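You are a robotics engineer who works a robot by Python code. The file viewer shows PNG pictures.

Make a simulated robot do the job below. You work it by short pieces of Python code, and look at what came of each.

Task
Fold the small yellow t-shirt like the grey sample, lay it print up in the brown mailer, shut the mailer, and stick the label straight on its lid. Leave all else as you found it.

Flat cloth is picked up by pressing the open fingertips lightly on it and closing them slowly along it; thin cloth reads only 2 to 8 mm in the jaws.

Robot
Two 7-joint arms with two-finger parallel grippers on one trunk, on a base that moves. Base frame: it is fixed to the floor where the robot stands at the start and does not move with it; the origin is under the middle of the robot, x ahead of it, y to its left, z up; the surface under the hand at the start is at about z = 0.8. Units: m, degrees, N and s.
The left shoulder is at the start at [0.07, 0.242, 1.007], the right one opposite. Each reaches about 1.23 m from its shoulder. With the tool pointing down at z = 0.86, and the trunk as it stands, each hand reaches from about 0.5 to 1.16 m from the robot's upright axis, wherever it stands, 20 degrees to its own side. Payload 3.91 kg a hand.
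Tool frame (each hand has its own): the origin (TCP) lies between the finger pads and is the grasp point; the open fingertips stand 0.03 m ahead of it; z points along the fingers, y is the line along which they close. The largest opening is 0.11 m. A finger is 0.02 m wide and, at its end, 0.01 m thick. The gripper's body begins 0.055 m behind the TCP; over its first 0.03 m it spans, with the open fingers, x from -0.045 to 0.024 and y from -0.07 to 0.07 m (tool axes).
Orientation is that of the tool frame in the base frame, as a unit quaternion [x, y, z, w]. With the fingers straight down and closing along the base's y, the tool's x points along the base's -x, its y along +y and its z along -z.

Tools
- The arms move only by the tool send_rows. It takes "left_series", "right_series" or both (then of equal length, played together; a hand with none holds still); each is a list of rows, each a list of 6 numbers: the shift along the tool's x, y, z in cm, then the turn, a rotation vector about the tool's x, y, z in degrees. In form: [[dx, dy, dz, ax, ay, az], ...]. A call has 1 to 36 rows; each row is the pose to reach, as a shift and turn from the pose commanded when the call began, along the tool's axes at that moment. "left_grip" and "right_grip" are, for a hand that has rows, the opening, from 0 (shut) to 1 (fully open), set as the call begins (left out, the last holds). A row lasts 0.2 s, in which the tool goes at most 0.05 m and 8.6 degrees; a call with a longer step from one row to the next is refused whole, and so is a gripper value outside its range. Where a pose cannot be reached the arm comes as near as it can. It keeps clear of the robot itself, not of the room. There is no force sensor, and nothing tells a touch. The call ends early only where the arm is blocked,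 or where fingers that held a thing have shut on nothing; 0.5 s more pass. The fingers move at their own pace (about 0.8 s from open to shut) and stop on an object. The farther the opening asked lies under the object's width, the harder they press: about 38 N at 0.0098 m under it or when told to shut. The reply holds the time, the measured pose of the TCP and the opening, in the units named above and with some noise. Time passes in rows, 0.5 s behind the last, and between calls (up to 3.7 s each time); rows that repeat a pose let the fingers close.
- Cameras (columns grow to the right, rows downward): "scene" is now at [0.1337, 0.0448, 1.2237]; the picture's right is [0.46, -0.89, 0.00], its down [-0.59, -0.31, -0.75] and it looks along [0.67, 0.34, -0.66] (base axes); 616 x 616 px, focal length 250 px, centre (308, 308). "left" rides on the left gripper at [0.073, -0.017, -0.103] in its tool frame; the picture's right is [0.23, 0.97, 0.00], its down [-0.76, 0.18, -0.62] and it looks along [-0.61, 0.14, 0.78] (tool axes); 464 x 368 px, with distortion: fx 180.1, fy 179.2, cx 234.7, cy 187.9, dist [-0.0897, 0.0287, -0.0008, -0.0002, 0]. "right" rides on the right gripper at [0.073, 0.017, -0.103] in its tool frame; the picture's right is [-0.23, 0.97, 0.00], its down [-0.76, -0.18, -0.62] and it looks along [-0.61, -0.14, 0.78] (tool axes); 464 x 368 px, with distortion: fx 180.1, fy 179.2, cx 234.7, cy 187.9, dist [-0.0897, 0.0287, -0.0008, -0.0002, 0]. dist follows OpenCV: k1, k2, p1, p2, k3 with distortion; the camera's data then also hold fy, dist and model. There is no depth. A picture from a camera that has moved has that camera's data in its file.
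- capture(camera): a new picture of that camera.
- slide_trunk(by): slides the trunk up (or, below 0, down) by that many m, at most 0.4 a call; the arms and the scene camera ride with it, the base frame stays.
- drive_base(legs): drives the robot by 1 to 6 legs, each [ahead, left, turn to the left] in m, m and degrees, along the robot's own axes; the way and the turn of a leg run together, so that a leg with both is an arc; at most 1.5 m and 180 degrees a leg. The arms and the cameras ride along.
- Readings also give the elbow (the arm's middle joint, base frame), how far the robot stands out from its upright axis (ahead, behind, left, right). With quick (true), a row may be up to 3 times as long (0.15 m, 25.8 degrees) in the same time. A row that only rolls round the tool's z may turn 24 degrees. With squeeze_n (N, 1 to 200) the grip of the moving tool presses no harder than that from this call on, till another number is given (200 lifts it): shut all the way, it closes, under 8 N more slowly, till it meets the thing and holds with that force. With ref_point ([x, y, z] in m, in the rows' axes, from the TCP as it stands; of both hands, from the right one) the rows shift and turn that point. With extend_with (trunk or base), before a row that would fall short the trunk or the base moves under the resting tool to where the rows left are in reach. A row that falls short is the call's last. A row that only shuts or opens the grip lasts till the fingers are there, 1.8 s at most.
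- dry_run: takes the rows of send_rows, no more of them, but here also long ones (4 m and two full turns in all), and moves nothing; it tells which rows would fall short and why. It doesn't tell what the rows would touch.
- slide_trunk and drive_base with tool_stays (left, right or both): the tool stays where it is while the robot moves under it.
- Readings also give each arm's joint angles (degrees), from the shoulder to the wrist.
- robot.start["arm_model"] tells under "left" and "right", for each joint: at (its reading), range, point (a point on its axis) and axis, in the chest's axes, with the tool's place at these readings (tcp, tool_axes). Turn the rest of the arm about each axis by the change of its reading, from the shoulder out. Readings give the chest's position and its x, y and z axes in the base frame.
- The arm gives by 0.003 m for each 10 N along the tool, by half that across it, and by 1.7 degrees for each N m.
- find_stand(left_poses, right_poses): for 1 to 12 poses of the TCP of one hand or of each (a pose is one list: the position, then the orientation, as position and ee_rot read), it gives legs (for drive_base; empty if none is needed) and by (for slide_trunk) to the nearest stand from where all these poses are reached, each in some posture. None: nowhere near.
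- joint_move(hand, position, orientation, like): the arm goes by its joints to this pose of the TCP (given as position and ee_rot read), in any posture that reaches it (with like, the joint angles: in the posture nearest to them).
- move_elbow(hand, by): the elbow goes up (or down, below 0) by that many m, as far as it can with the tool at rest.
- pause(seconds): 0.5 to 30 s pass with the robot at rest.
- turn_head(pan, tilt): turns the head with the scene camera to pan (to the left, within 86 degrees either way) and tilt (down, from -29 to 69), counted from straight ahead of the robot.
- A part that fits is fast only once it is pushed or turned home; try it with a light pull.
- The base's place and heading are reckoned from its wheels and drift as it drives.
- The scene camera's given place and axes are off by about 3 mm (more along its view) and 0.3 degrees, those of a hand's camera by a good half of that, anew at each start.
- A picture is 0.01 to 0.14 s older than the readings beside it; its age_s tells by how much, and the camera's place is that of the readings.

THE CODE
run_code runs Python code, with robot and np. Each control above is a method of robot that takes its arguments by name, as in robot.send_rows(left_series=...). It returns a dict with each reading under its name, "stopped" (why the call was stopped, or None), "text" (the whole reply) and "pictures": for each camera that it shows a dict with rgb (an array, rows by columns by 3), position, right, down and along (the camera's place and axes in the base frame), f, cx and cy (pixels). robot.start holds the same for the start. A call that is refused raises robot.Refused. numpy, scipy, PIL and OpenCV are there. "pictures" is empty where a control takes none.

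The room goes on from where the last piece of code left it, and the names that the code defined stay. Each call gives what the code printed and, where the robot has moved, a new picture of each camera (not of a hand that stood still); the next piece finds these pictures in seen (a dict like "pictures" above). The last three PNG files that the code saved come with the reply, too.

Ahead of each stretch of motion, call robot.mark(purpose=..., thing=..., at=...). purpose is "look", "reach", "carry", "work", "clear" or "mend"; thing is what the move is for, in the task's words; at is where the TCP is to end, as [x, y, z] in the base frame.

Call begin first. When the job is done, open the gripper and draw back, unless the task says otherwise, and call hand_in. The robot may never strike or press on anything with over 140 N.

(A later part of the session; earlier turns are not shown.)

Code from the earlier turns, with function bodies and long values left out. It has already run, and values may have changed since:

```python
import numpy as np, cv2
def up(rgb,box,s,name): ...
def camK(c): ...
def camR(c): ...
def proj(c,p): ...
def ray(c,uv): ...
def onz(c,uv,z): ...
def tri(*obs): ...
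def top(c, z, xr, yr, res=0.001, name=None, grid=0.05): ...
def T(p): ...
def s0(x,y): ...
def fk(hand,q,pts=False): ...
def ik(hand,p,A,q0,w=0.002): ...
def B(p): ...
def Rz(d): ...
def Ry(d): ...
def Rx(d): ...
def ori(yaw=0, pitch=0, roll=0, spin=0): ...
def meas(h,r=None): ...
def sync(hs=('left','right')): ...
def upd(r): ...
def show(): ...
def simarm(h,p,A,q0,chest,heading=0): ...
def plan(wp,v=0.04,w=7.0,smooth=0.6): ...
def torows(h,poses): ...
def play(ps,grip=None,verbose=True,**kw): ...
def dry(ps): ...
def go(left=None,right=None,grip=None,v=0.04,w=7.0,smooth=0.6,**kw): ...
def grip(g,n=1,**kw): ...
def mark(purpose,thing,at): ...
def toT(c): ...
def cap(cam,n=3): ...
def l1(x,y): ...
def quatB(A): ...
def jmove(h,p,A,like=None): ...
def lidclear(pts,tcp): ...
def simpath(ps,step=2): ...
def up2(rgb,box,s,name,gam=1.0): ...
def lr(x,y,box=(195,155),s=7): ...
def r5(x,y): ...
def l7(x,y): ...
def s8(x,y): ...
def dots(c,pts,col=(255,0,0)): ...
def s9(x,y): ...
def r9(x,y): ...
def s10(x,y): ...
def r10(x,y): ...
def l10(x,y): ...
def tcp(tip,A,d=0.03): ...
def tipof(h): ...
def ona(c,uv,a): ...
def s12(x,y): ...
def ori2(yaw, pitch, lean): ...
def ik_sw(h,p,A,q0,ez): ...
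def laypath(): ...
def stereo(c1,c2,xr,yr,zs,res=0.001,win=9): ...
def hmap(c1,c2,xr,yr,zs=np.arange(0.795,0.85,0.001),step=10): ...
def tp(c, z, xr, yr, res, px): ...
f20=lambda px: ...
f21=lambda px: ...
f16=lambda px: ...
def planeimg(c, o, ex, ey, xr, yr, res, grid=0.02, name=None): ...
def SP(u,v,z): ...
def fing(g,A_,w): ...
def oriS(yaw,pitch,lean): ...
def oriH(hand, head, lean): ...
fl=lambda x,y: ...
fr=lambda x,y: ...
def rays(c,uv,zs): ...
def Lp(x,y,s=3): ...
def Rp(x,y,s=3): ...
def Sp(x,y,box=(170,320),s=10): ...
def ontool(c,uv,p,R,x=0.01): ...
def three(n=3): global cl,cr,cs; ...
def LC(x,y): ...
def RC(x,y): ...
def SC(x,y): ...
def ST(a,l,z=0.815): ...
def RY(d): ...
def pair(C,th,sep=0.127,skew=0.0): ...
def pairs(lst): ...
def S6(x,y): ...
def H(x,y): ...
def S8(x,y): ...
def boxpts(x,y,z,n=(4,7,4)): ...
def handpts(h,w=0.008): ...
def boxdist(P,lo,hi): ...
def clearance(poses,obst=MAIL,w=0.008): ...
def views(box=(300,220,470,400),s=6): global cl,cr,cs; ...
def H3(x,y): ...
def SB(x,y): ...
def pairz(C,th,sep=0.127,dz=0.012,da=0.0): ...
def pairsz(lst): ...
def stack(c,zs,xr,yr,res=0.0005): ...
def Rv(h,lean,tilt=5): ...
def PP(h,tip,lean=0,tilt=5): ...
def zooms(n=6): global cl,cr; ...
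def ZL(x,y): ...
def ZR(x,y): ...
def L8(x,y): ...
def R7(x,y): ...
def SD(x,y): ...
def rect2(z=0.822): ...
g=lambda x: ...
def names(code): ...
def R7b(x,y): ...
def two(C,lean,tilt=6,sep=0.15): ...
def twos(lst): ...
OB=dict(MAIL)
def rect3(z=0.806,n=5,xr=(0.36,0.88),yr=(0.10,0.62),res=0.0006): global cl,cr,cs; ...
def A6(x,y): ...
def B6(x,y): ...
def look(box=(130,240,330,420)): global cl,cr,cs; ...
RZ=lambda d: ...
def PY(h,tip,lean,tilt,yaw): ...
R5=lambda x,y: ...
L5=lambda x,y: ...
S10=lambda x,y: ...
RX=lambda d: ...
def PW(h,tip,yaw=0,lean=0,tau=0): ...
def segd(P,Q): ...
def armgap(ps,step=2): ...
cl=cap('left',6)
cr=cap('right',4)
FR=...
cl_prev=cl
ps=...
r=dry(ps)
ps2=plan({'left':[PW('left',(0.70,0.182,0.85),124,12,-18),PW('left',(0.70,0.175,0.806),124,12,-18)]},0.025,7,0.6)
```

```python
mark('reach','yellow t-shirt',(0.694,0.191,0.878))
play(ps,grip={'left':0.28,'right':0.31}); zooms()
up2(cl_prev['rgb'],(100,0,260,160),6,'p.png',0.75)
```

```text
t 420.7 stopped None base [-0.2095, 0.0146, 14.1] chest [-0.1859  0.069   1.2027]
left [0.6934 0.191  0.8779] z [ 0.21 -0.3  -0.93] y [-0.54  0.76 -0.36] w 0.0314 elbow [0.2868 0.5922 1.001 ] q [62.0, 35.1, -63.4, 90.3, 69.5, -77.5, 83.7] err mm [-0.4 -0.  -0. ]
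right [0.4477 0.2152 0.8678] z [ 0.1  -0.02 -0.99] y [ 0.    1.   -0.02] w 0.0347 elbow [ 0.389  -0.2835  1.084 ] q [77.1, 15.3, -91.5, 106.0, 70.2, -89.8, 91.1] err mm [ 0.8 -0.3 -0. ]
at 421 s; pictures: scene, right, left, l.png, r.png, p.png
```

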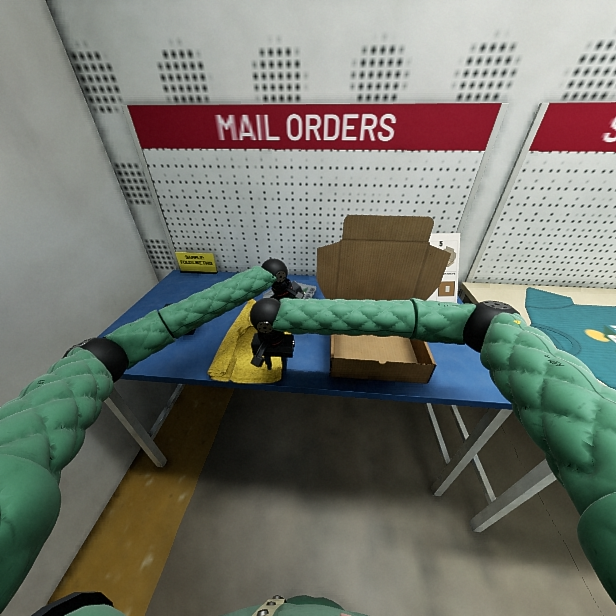

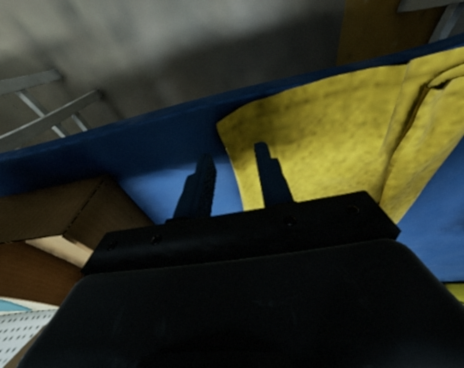

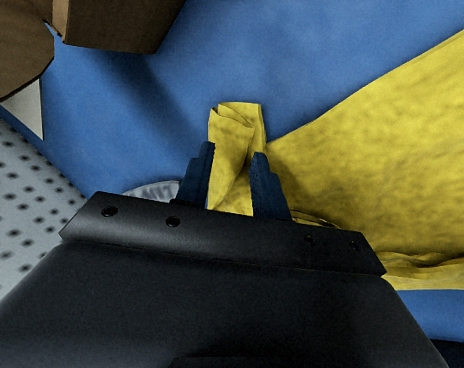

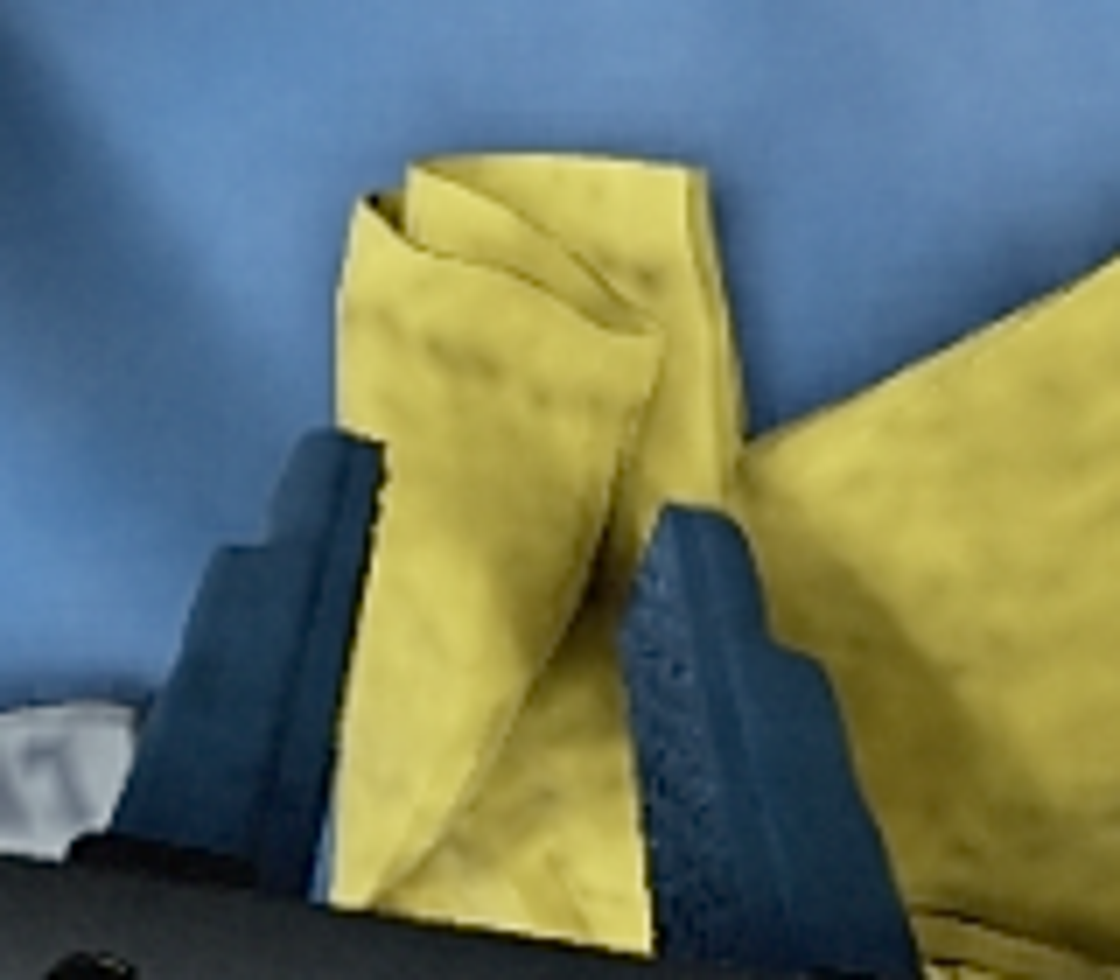

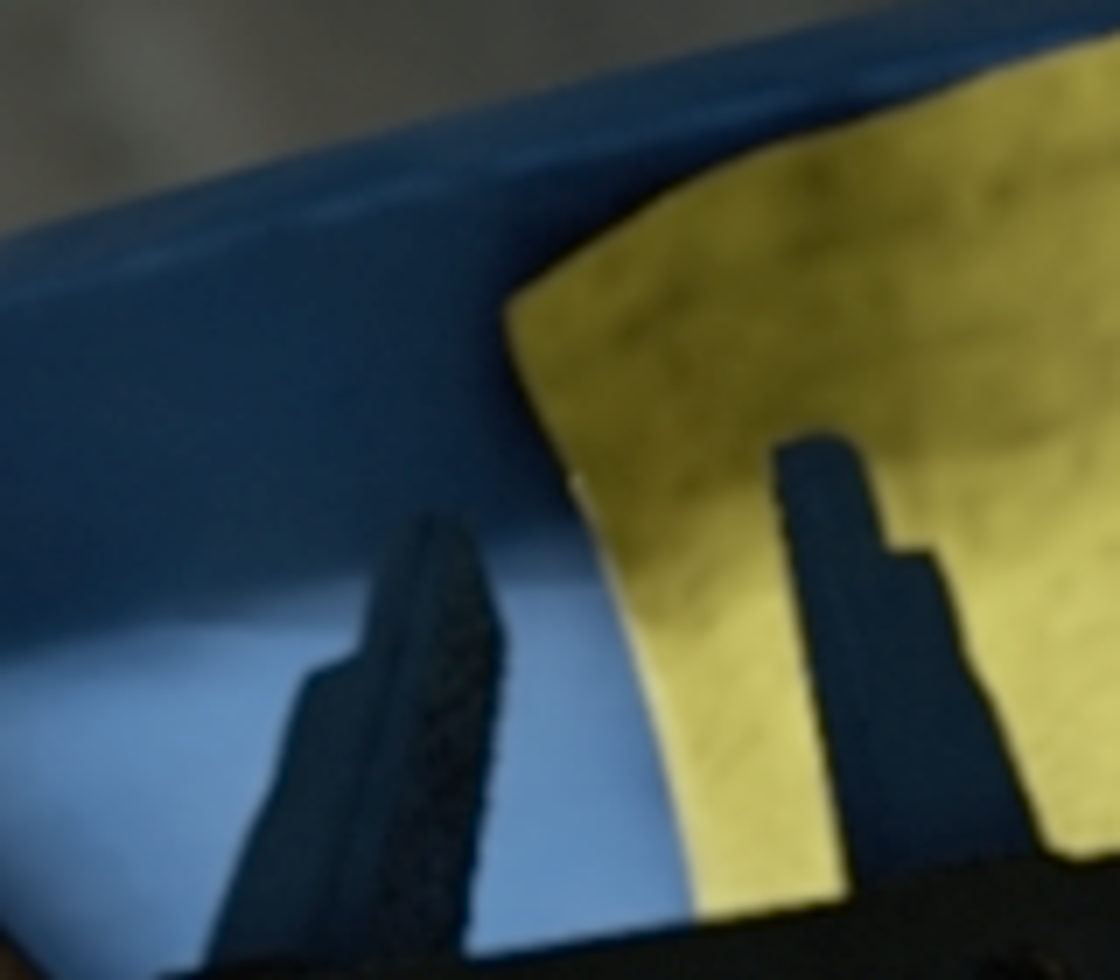

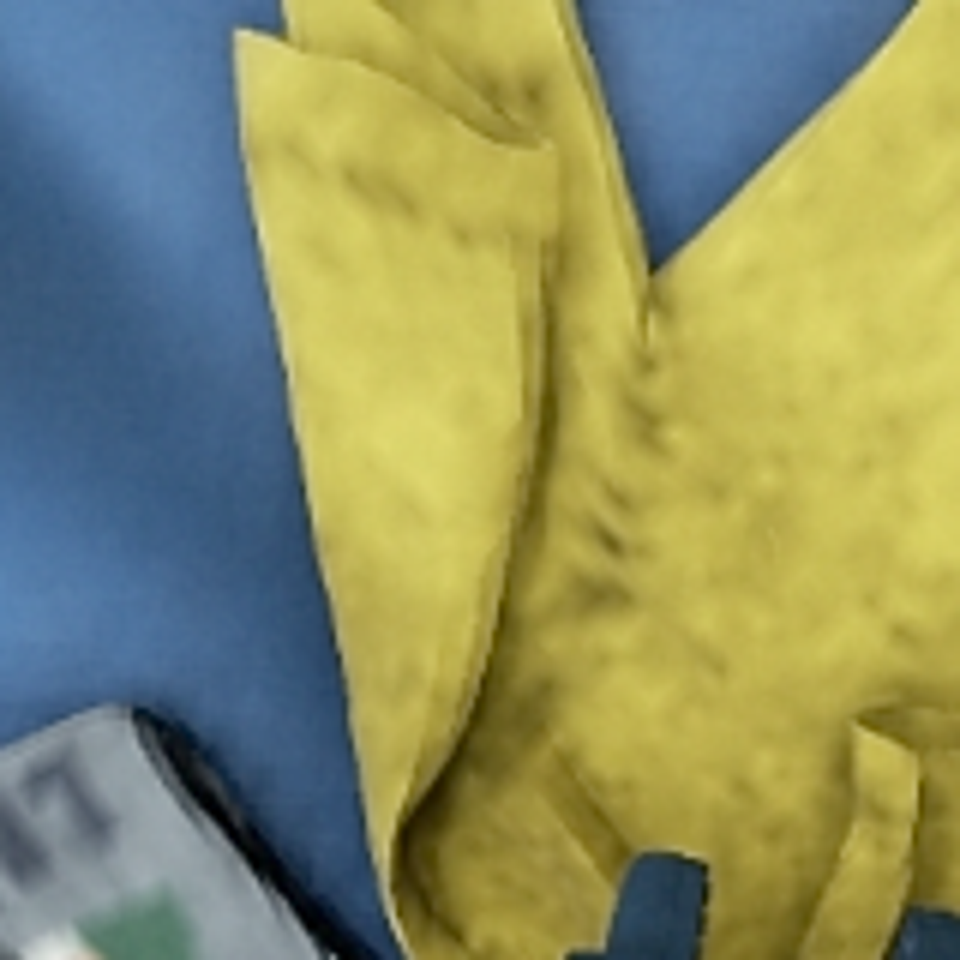

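```python
P6=lambda x,y:Sp(x,y,(100,0),6)
for nm,a,b in [('Tt',(662,330),(553,146)),('fold end',(360,200),(237,30)),('armpit',(745,445),(650,278)),('stitch',(520,400),(465,238)),('stitch2',(460,355),(390,195))]:
    p,e=tri((cl,ZL(*a)),(cl_prev,P6(*b))); print(nm,np.round(p,4),np.round(e,4))
# lip: match curves
lipA=np.array([(662,330),(645,400),(620,480),(595,560),(560,635),(515,715),(450,820),(380,895)]); lipB=np.array([(553,146),(555,230),(548,300),(540,400),(520,510),(495,620),(470,720),(410,820)])
dB=np.concatenate([np.linspace(lipB[i],lipB[i+1],20) for i in range(len(lipB)-1)])
for a in lipA:
    best=min((tri((cl,ZL(*a)),(cl_prev,P6(*b))) for b in dB),key=lambda x:x[1][0]); print(a,np.round(best[0],4),round(best[1][0],4))
print('hem',[np.round(onz(cr,ZR(*p),0.804),4) for p in [(505,310),(575,490),(640,660),(700,910)]])
```

```text
Tt [0.6848 0.1712 0.808 ] [0.0002 0.0002]
fold end [0.7094 0.1309 0.809 ] [0.0002 0.0002]
armpit [0.6868 0.1923 0.8013] [0. 0.]
stitch [0.7042 0.1686 0.8148] [0.0018 0.0018]
stitch2 [0.708  0.1578 0.8147] [0.0011 0.0011]
[662 330] [0.6911 0.1719 0.7903] 0.0
[645 400] [0.694  0.1781 0.8049] 0.0
[620 480] [0.6851 0.1813 0.8465] 0.0
[595 560] [0.7044 0.1905 0.8273] 0.0
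[560 635] [0.7238 0.1994 0.8151] 0.0
[515 715] [0.7444 0.2083 0.8091] 0.0
[450 820] [0.7702 0.2191 0.81  ] 0.0
[380 895] [0.7849 0.222  0.8216] 0.0001
hem [array([0.4316, 0.2005, 0.804 ]), array([0.4608, 0.2022, 0.804 ]), array([0.495, 0.204, 0.804]), array([0.5624, 0.2007, 0.804 ])]
at 421 s; pictures: none, as the robot has not moved
```

```python
OB3={'lidpanel':((0.722,-0.23,0.8),(0.735,0.046,1.222)),'wing_hi':((0.722,0.04,0.93),(0.735,0.118,1.146)),'wing_lo':((0.722,0.04,0.888),(0.735,0.105,0.93)),'lwall':OB['lwall']}
for lean,tau in [(12,-3),(10,-6),(8,-8),(14,-5)]:
    ps=plan({'left':[PW('left',(0.703,0.176,0.835),124,lean,tau-4),PW('left',(0.704,0.174,0.8065),124,lean,tau)],'right':[PW('right',(0.449,0.214,0.825),-90,5,-1),PW('right',(0.448,0.2135,0.8022),-90,4,-1)]},0.012,6,0.4)
    clearance({'left':ps['left']},obst=OB3,w=0.025); A=ps['left'][-1][1]; print(np.round(A[:,0],2),np.round(A[:,1],2))
armgap(ps)
```

```text
left {'lidpanel': (0.063, 'body'), 'wing_hi': (0.007, 'body'), 'wing_lo': (0.012, 'body'), 'lwall': (0.044, 'cam')}
[-0.81 -0.57 -0.14] [-0.55  0.82 -0.16]
left {'lidpanel': (0.067, 'body'), 'wing_hi': (0.009, 'body'), 'wing_lo': (0.014, 'body'), 'lwall': (0.053, 'cam')}
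[-0.82 -0.57 -0.08] [-0.55  0.81 -0.18]
left {'lidpanel': (0.07, 'body'), 'wing_hi': (0.01, 'body'), 'wing_lo': (0.015, 'body'), 'lwall': (0.06, 'cam')}
[-0.82 -0.57 -0.04] [-0.55  0.81 -0.19]
left {'lidpanel': (0.067, 'body'), 'wing_hi': (0.012, 'body'), 'wing_lo': (0.016, 'body'), 'lwall': (0.046, 'cam')}
[-0.8  -0.57 -0.15] [-0.54  0.81 -0.21]
gap [0.181, 0.162, 0.155, 0.154]
{'left': array([ 63.,  31., -70.,  87.,  60., -81.,  86.]), 'right': array([ 74.,  15., -93., 103.,  70., -88.,  89.])}
at 421 s; pictures: none, as the robot has not moved
```

```python
ps=plan({'left':[PW('left',(0.703,0.176,0.835),124,12,-10),PW('left',(0.7045,0.1745,0.8082),124,11,-6)],'right':[PW('right',(0.449,0.214,0.825),-90,5,-1),PW('right',(0.448,0.2135,0.8022),-90,4,-1)]},0.011,6,0.4)
mark('reach','yellow t-shirt',(0.699,0.178,0.838))
play(ps,grip={'left':0.235}); zooms()
```

```text
t 422.3 stopped None base [-0.2095, 0.0146, 14.1] chest [-0.186   0.0685  1.2009]
left [0.6983 0.1769 0.837 ] z [ 0.19 -0.11 -0.98] y [-0.55  0.81 -0.2 ] w 0.0261 elbow [0.3098 0.5607 1.007 ] q [64.6, 31.5, -70.1, 87.1, 62.8, -82.4, 85.6] err mm [-0.4 -0.7 -0.5]
right [0.4462 0.2133 0.8328] z [ 0.07 -0.02 -1.  ] y [ 0.    1.   -0.02] w 0.0347 elbow [ 0.3839 -0.2833  1.065 ] q [75.3, 15.3, -92.9, 104.4, 69.9, -88.0, 90.1] err mm [ 0.2 -0.7  0.7]
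at 422 s; pictures: scene, right, left, l.png, r.png
```

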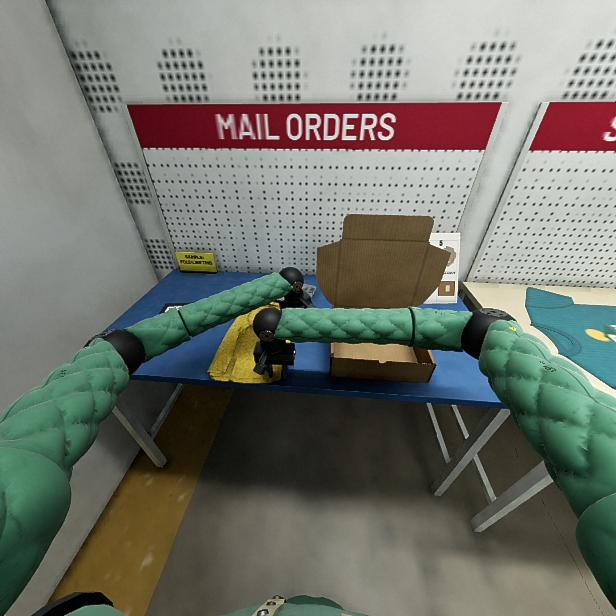

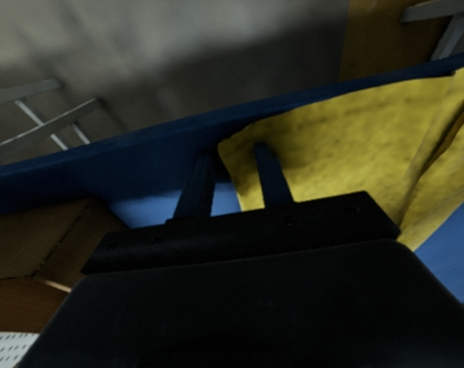

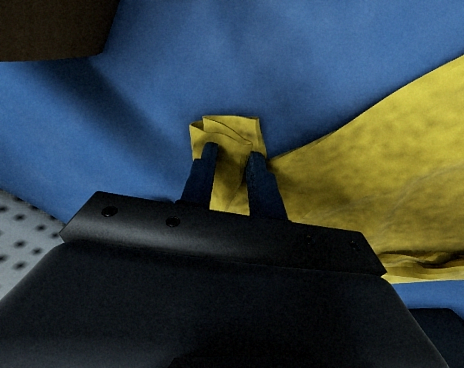

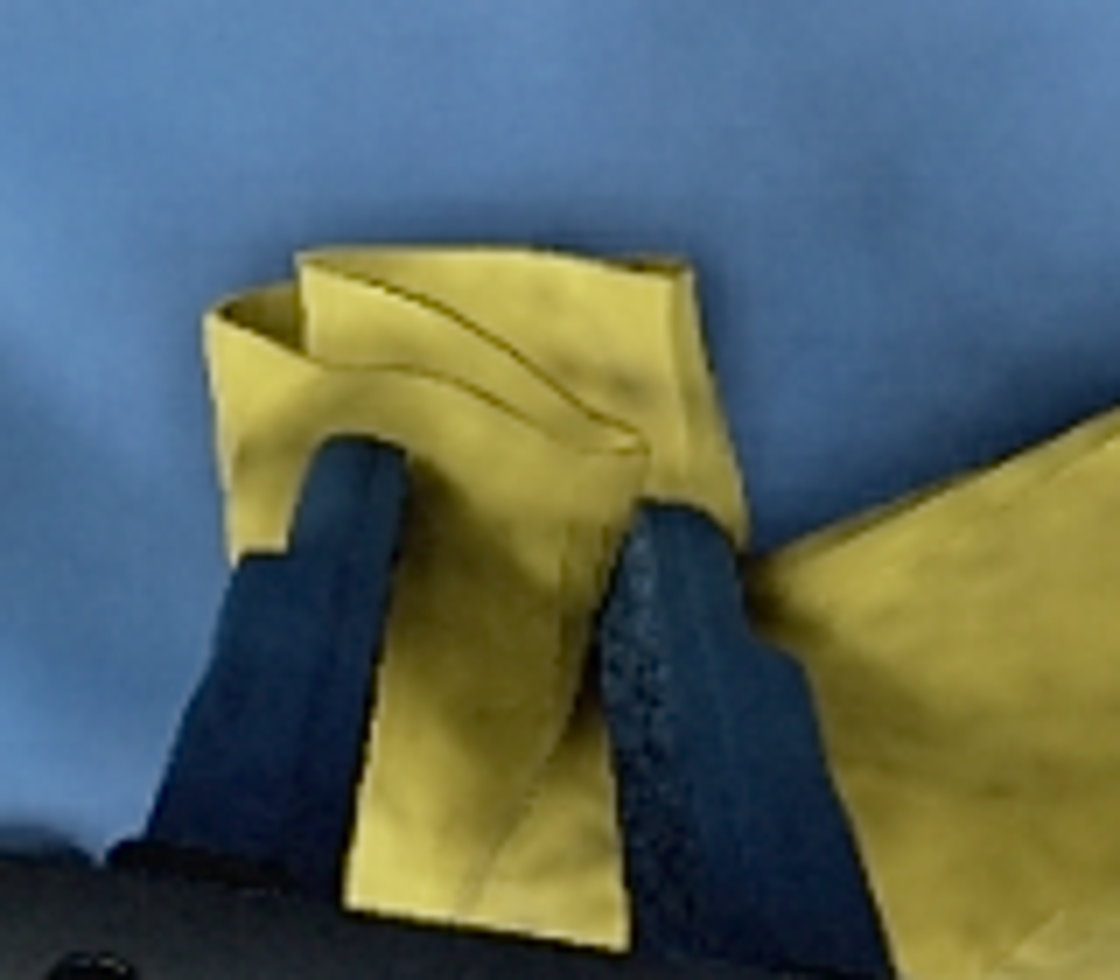

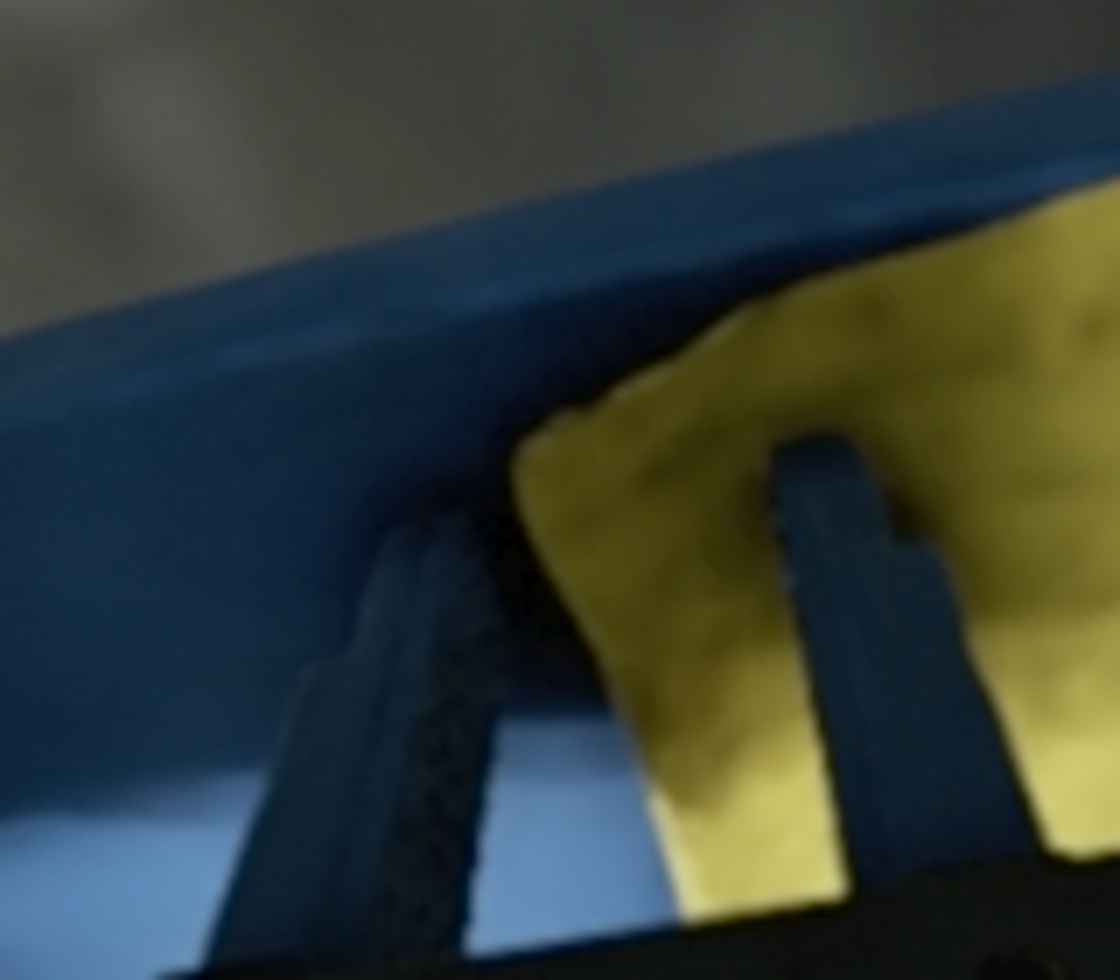

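```python
d=np.array([-0.56,0.83,0])
go(left=[PW('left',np.array((0.7045,0.1745,0.8082))+0.003*d,124,11,-6)],right=[PW('right',(0.448,0.2235,0.8022),-90,4,-1)],grip={'left':0,'right':0},v=0.0018,smooth=0)
zooms()
```

```text
t 424.4 stopped None base [-0.2095, 0.0146, 14.1] chest [-0.186   0.0686  1.2008]
left [0.6969 0.1801 0.8367] z [ 0.19 -0.11 -0.98] y [-0.55  0.81 -0.19] w 0.0023 elbow [0.3084 0.5631 1.007 ] q [64.5, 31.7, -70.0, 87.2, 63.0, -82.6, 85.4] err mm [-0.2 -0.  -0.8]
right [0.4465 0.2232 0.8327] z [ 0.07 -0.02 -1.  ] y [ 0.    1.   -0.02] w 0.0023 elbow [ 0.3865 -0.2726  1.064 ] q [75.2, 14.2, -92.7, 103.4, 70.0, -88.3, 90.2] err mm [ 0.6 -0.8  0.6]
at 424 s; pictures: scene, right, left, l.png, r.png
```

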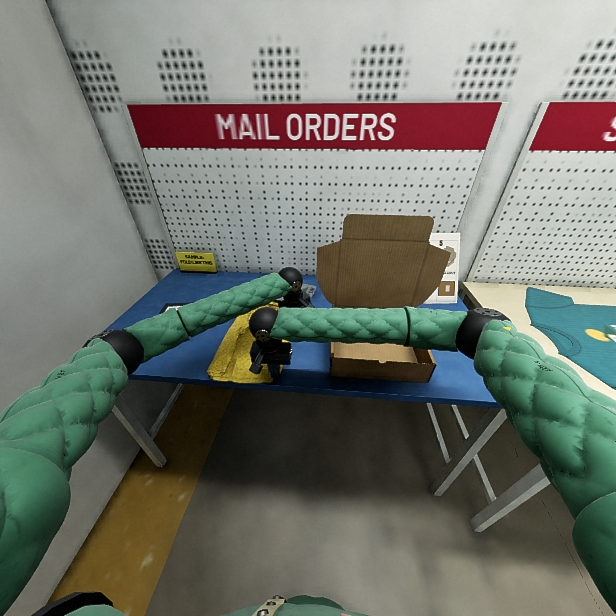

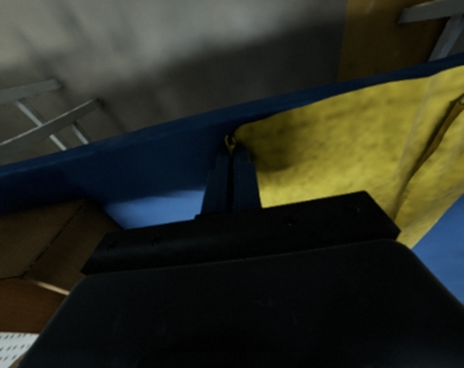

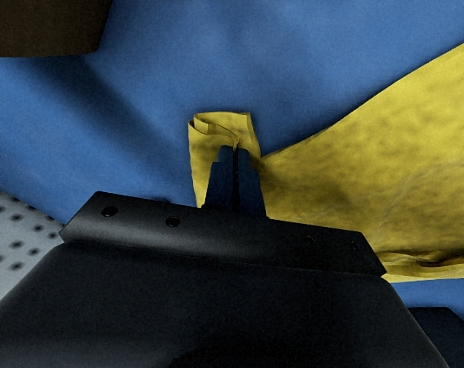

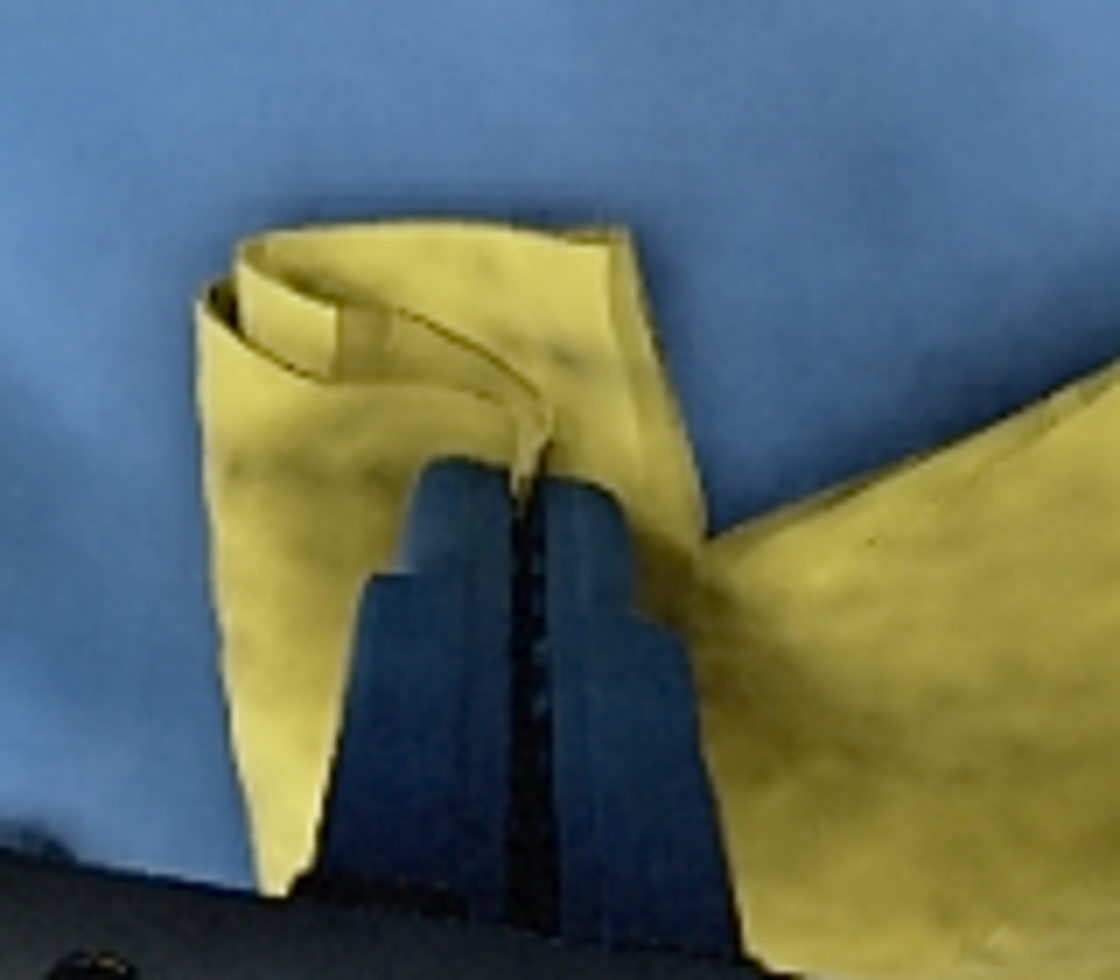

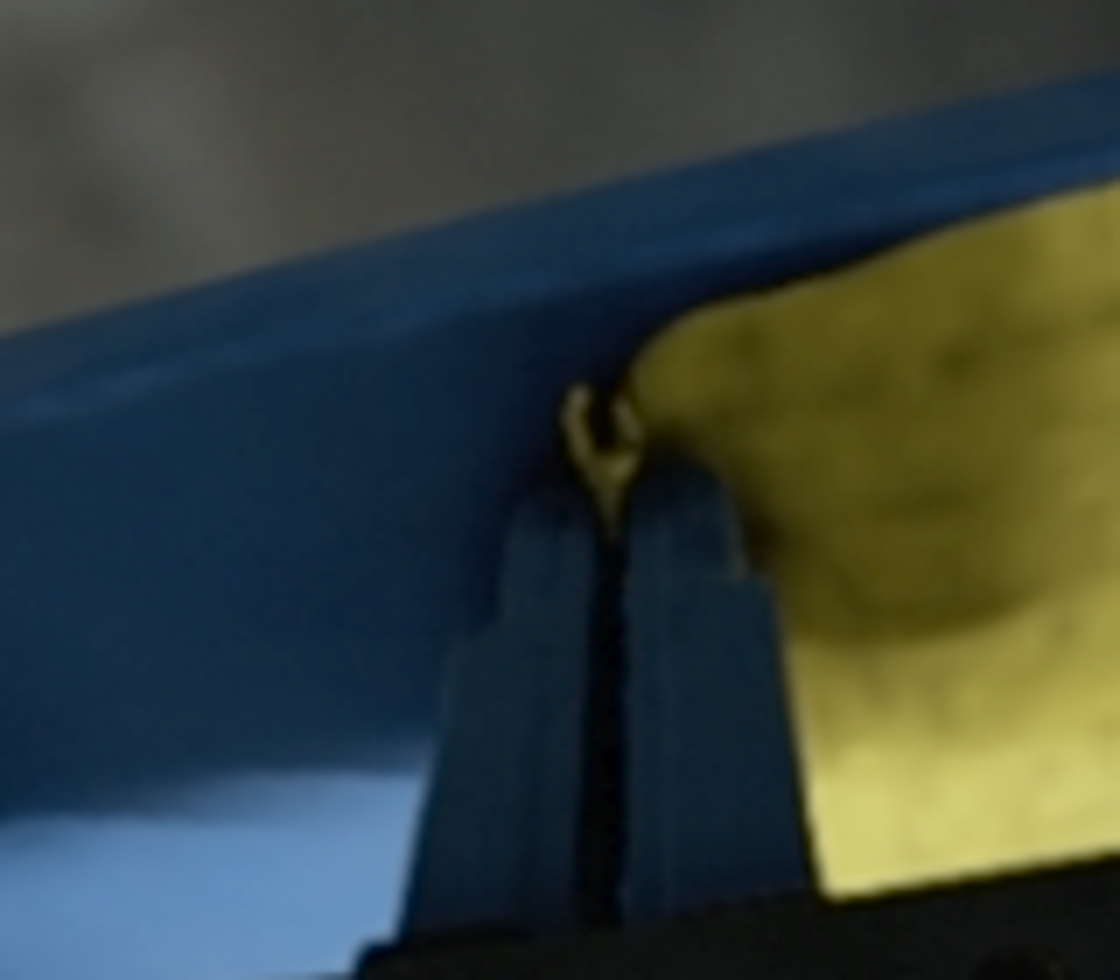

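```python
FL=[PW('left',(0.714,0.18,0.858),118,10,-12),PW('left',(0.724,0.205,0.90),100,6,-12),PW('left',(0.727,0.262,0.924),80,2,-10),PW('left',(0.727,0.31,0.915),62,-3,-8),PW('left',(0.726,0.35,0.88),48,-8,-7),PW('left',(0.725,0.372,0.83),38,-10,-7)]
FR=[PW('right',(0.448,0.226,0.82),-90,8,-3),PW('right',(0.448,0.24,0.842),-90,13,-6),PW('right',(0.448,0.27,0.857),-90,18,-10),PW('right',(0.448,0.29,0.853),-90,20,-14),PW('right',(0.448,0.305,0.84),-90,22,-18),PW('right',(0.448,0.313,0.821),-90,22,-22)]
ps=plan({'left':FL,'right':FR},0.02,6,0.5); clearance(ps,obst={**OB3,'disp':OB['disp']}); armgap(ps); print(dry(ps)['text'][:100])
```

```text
left {'lidpanel': (0.072, 'body'), 'wing_hi': (0.01, 'body'), 'wing_lo': (0.019, 'body'), 'lwall': (0.062, 'cam'), 'disp': (0.115, 'cam')}
right {'lidpanel': (0.26, 'body'), 'wing_hi': (0.241, 'body'), 'wing_lo': (0.241, 'body'), 'lwall': (0.101, 'body'), 'disp': (0.185, 'body')}
gap [0.16, 0.178, 0.194, 0.207, 0.214, 0.218, 0.219, 0.217, 0.207, 0.196, 0.194]
{'left': array([ 69.,  37., -71.,  68.,  84., -95., -24.]), 'right': array([  81.,   -5., -103.,   93.,   62., -103.,   95.])}
dry: 20 rows; every row is in reach
every row is in reach
at 424 s; pictures: scene
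```

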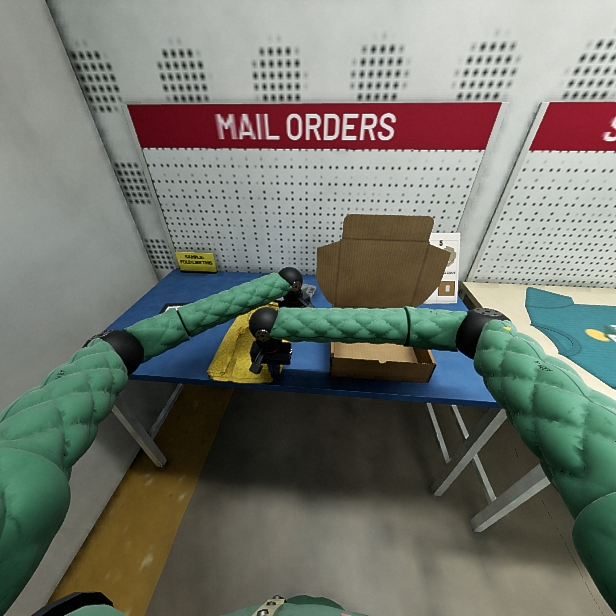

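```python
FR=[PW('right',(0.448,0.226,0.82),-90,6,-3),PW('right',(0.448,0.24,0.842),-90,8,-6),PW('right',(0.448,0.27,0.857),-90,10,-10),PW('right',(0.448,0.29,0.853),-90,12,-14),PW('right',(0.448,0.305,0.84),-90,13,-17),PW('right',(0.448,0.313,0.821),-90,13,-20)]
ps=plan({'left':FL,'right':FR},0.02,6,0.5); armgap(ps)
mark('work','yellow t-shirt',(0.729,0.314,0.945))
go(left=FL[:4],right=FR[:4],v=0.02,w=6,smooth=0.5); look((160,250,360,410))
```

```text
gap [0.16, 0.174, 0.185, 0.192, 0.196, 0.198, 0.199, 0.199, 0.194, 0.186, 0.185]
{'left': array([ 69.,  37., -71.,  68.,  84., -95., -24.]), 'right': array([  80.,   -4., -100.,   90.,   69., -102.,   93.])}
t 427.7 stopped None base [-0.2095, 0.0146, 14.1] chest [-0.1854  0.0706  1.2016]
left [0.7282 0.3135 0.9444] z [-0.06 -0.14 -0.99] y [ 0.47  0.87 -0.15] w 0.0023 elbow [0.3091 0.6073 1.086 ] q [73.4, 37.0, -68.5, 77.7, 82.4, -95.1, 9.6] err mm [-0.4 -0.6 -0.3]
right [0.4421 0.296  0.8817] z [ 0.21 -0.23 -0.95] y [ 0.01  0.97 -0.24] w 0.0023 elbow [ 0.4061 -0.161   1.122 ] q [81.9, 2.3, -96.1, 97.5, 69.7, -99.5, 94.6] err mm [ 0.4 -1.1  0.2]
at 428 s; pictures: scene, right, left, l.png, r.png, s.png
```

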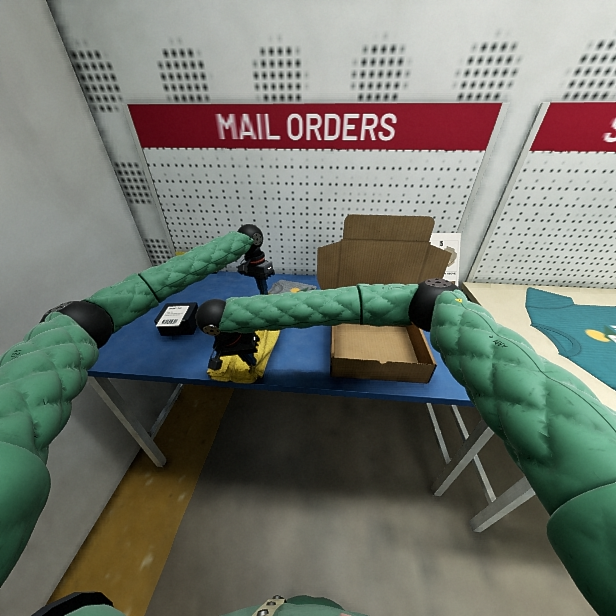

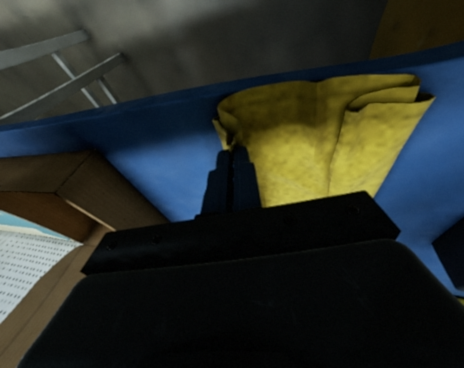

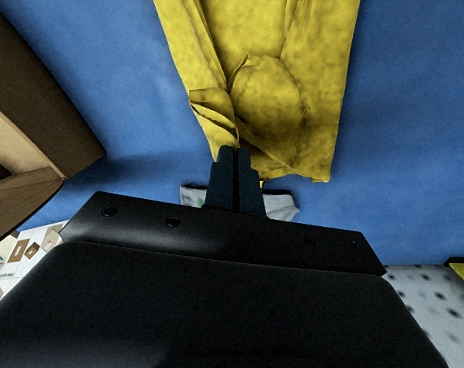

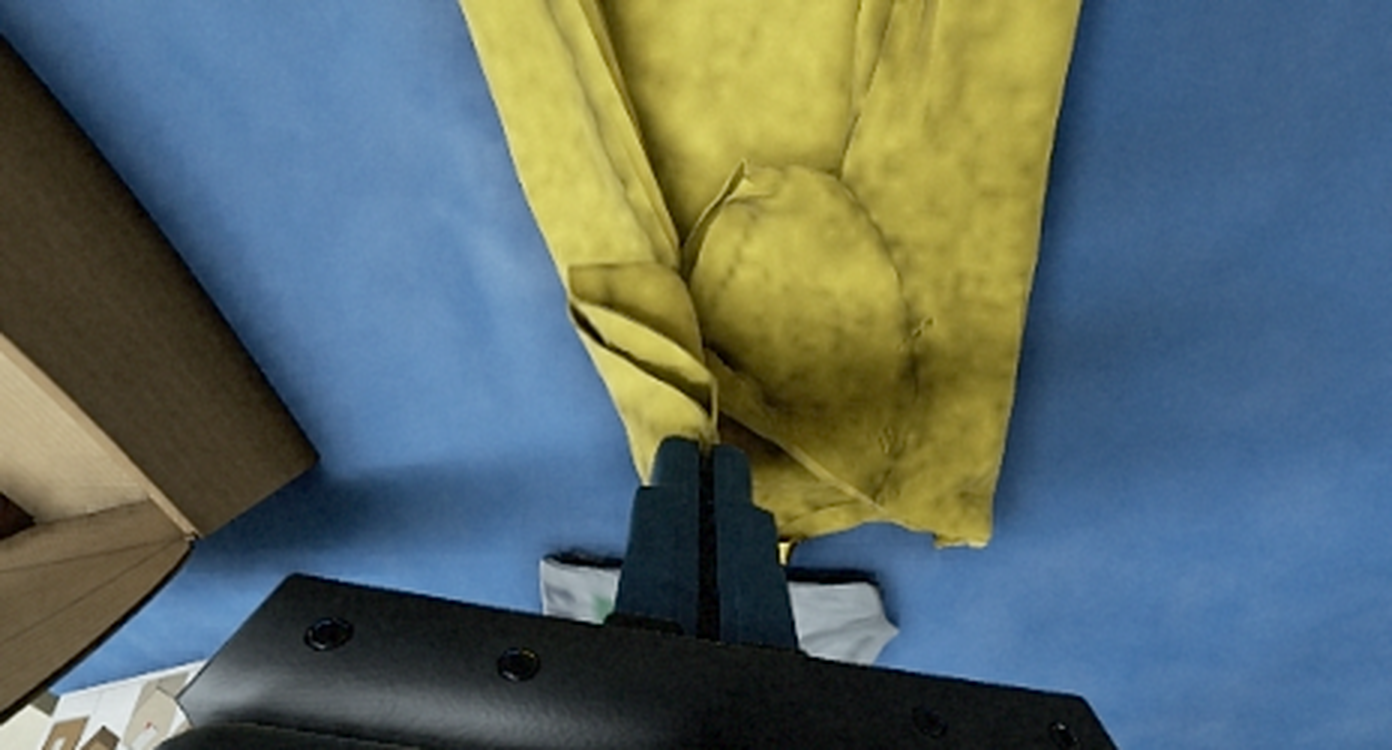

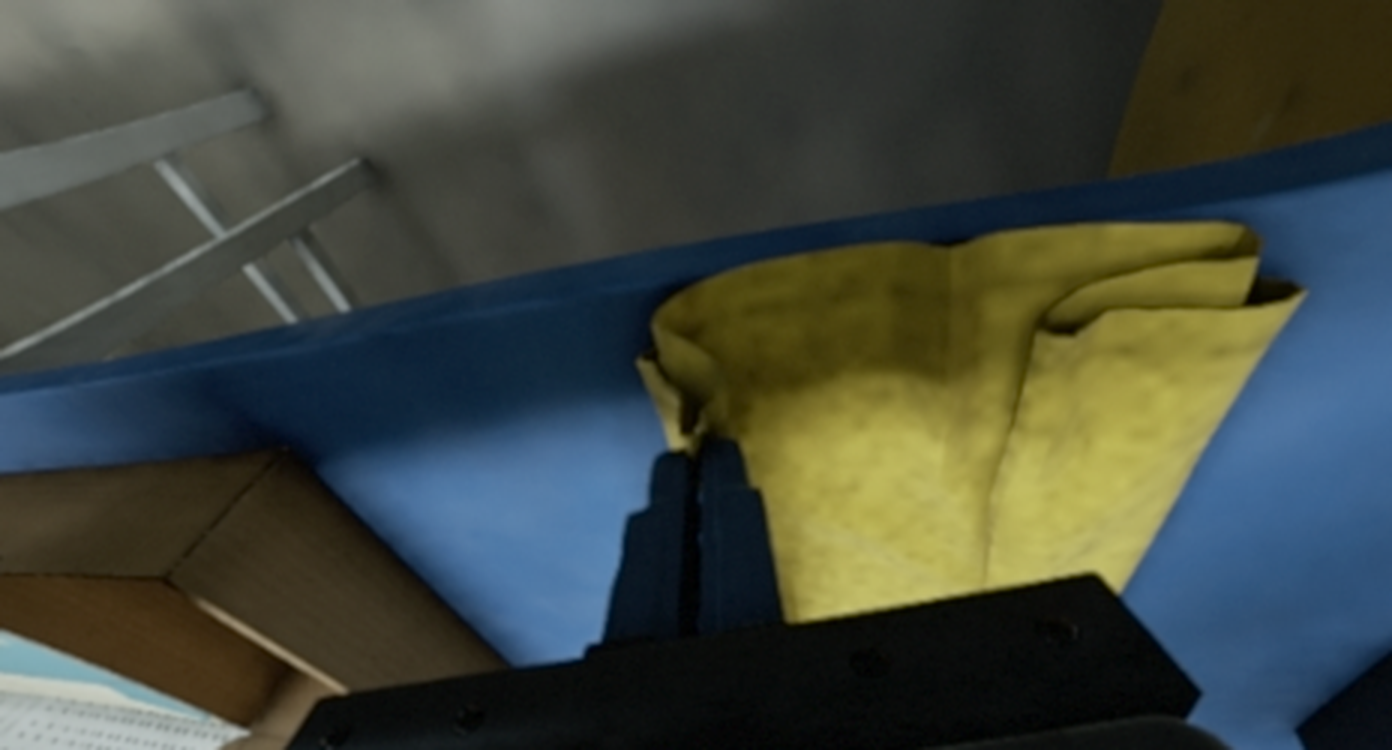

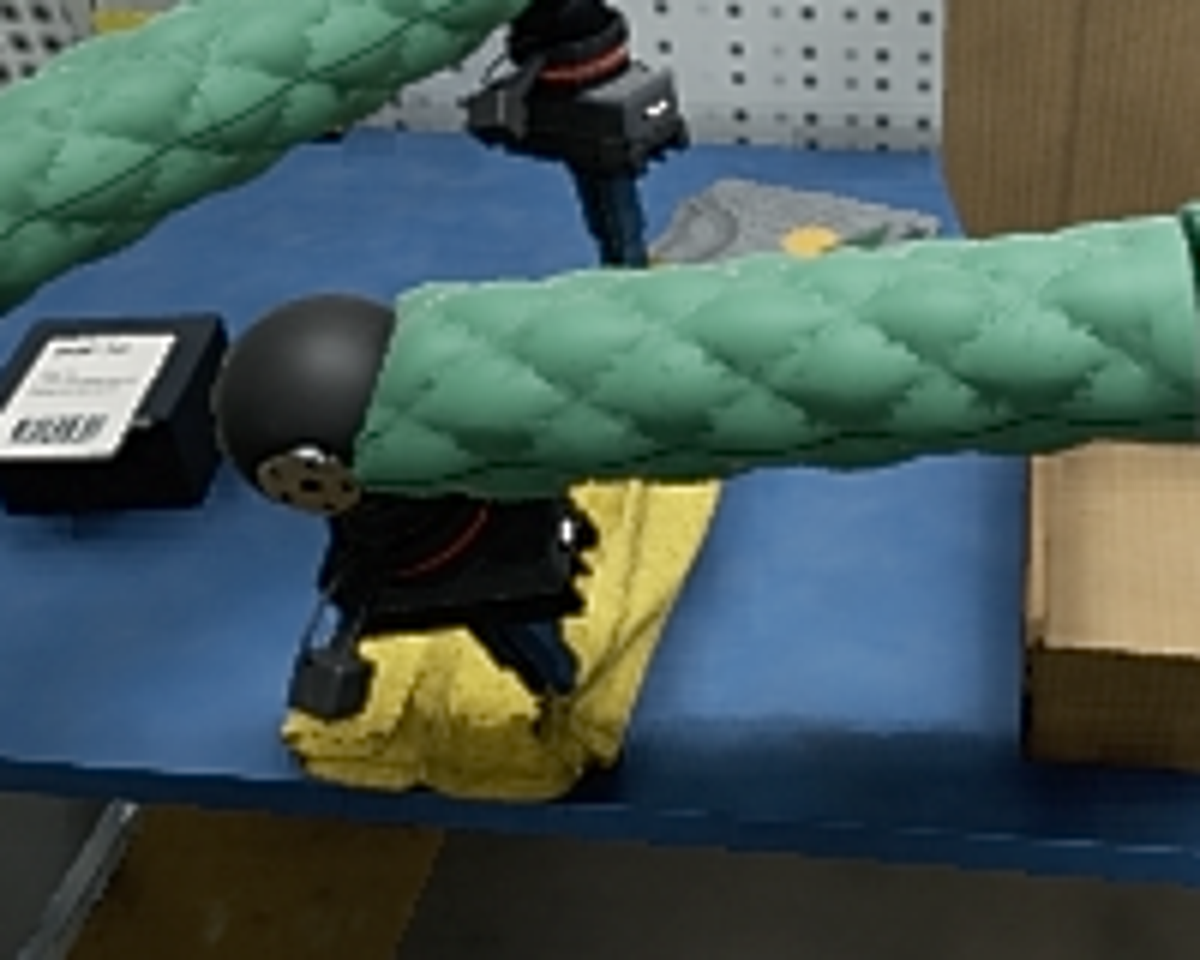

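```python
mark('work','yellow t-shirt',(0.73,0.378,0.862))
go(left=[PW('left',(0.728,0.352,0.882),48,-8,-7),PW('left',(0.728,0.374,0.833),40,-10,-7)],right=FR[4:],v=0.018,w=6,smooth=0.5)
rect3(0.81,4,(0.38,0.88),(0.14,0.54),0.0005)
```

```text
t 430.0 stopped None base [-0.2095, 0.0146, 14.1] chest [-0.1854  0.0714  1.2013]
left [0.7328 0.3773 0.8621] z [-0.17 -0.12 -0.98] y [ 0.75  0.62 -0.21] w 0.002 elbow [0.3013 0.6092 1.065 ] q [70.8, 37.4, -71.3, 69.3, 83.8, -95.5, -20.5] err mm [-0.5 -0.3 -0.2]
right [0.4421 0.3222 0.849 ] z [ 0.22 -0.33 -0.92] y [ 0.    0.94 -0.34] w 0.0023 elbow [ 0.4017 -0.1125  1.112 ] q [81.0, -2.9, -99.4, 91.5, 68.8, -102.3, 93.5] err mm [ 0.8 -0.8  0.5]
at 430 s; pictures: scene, right, left, l.png, r.png, s.png
```

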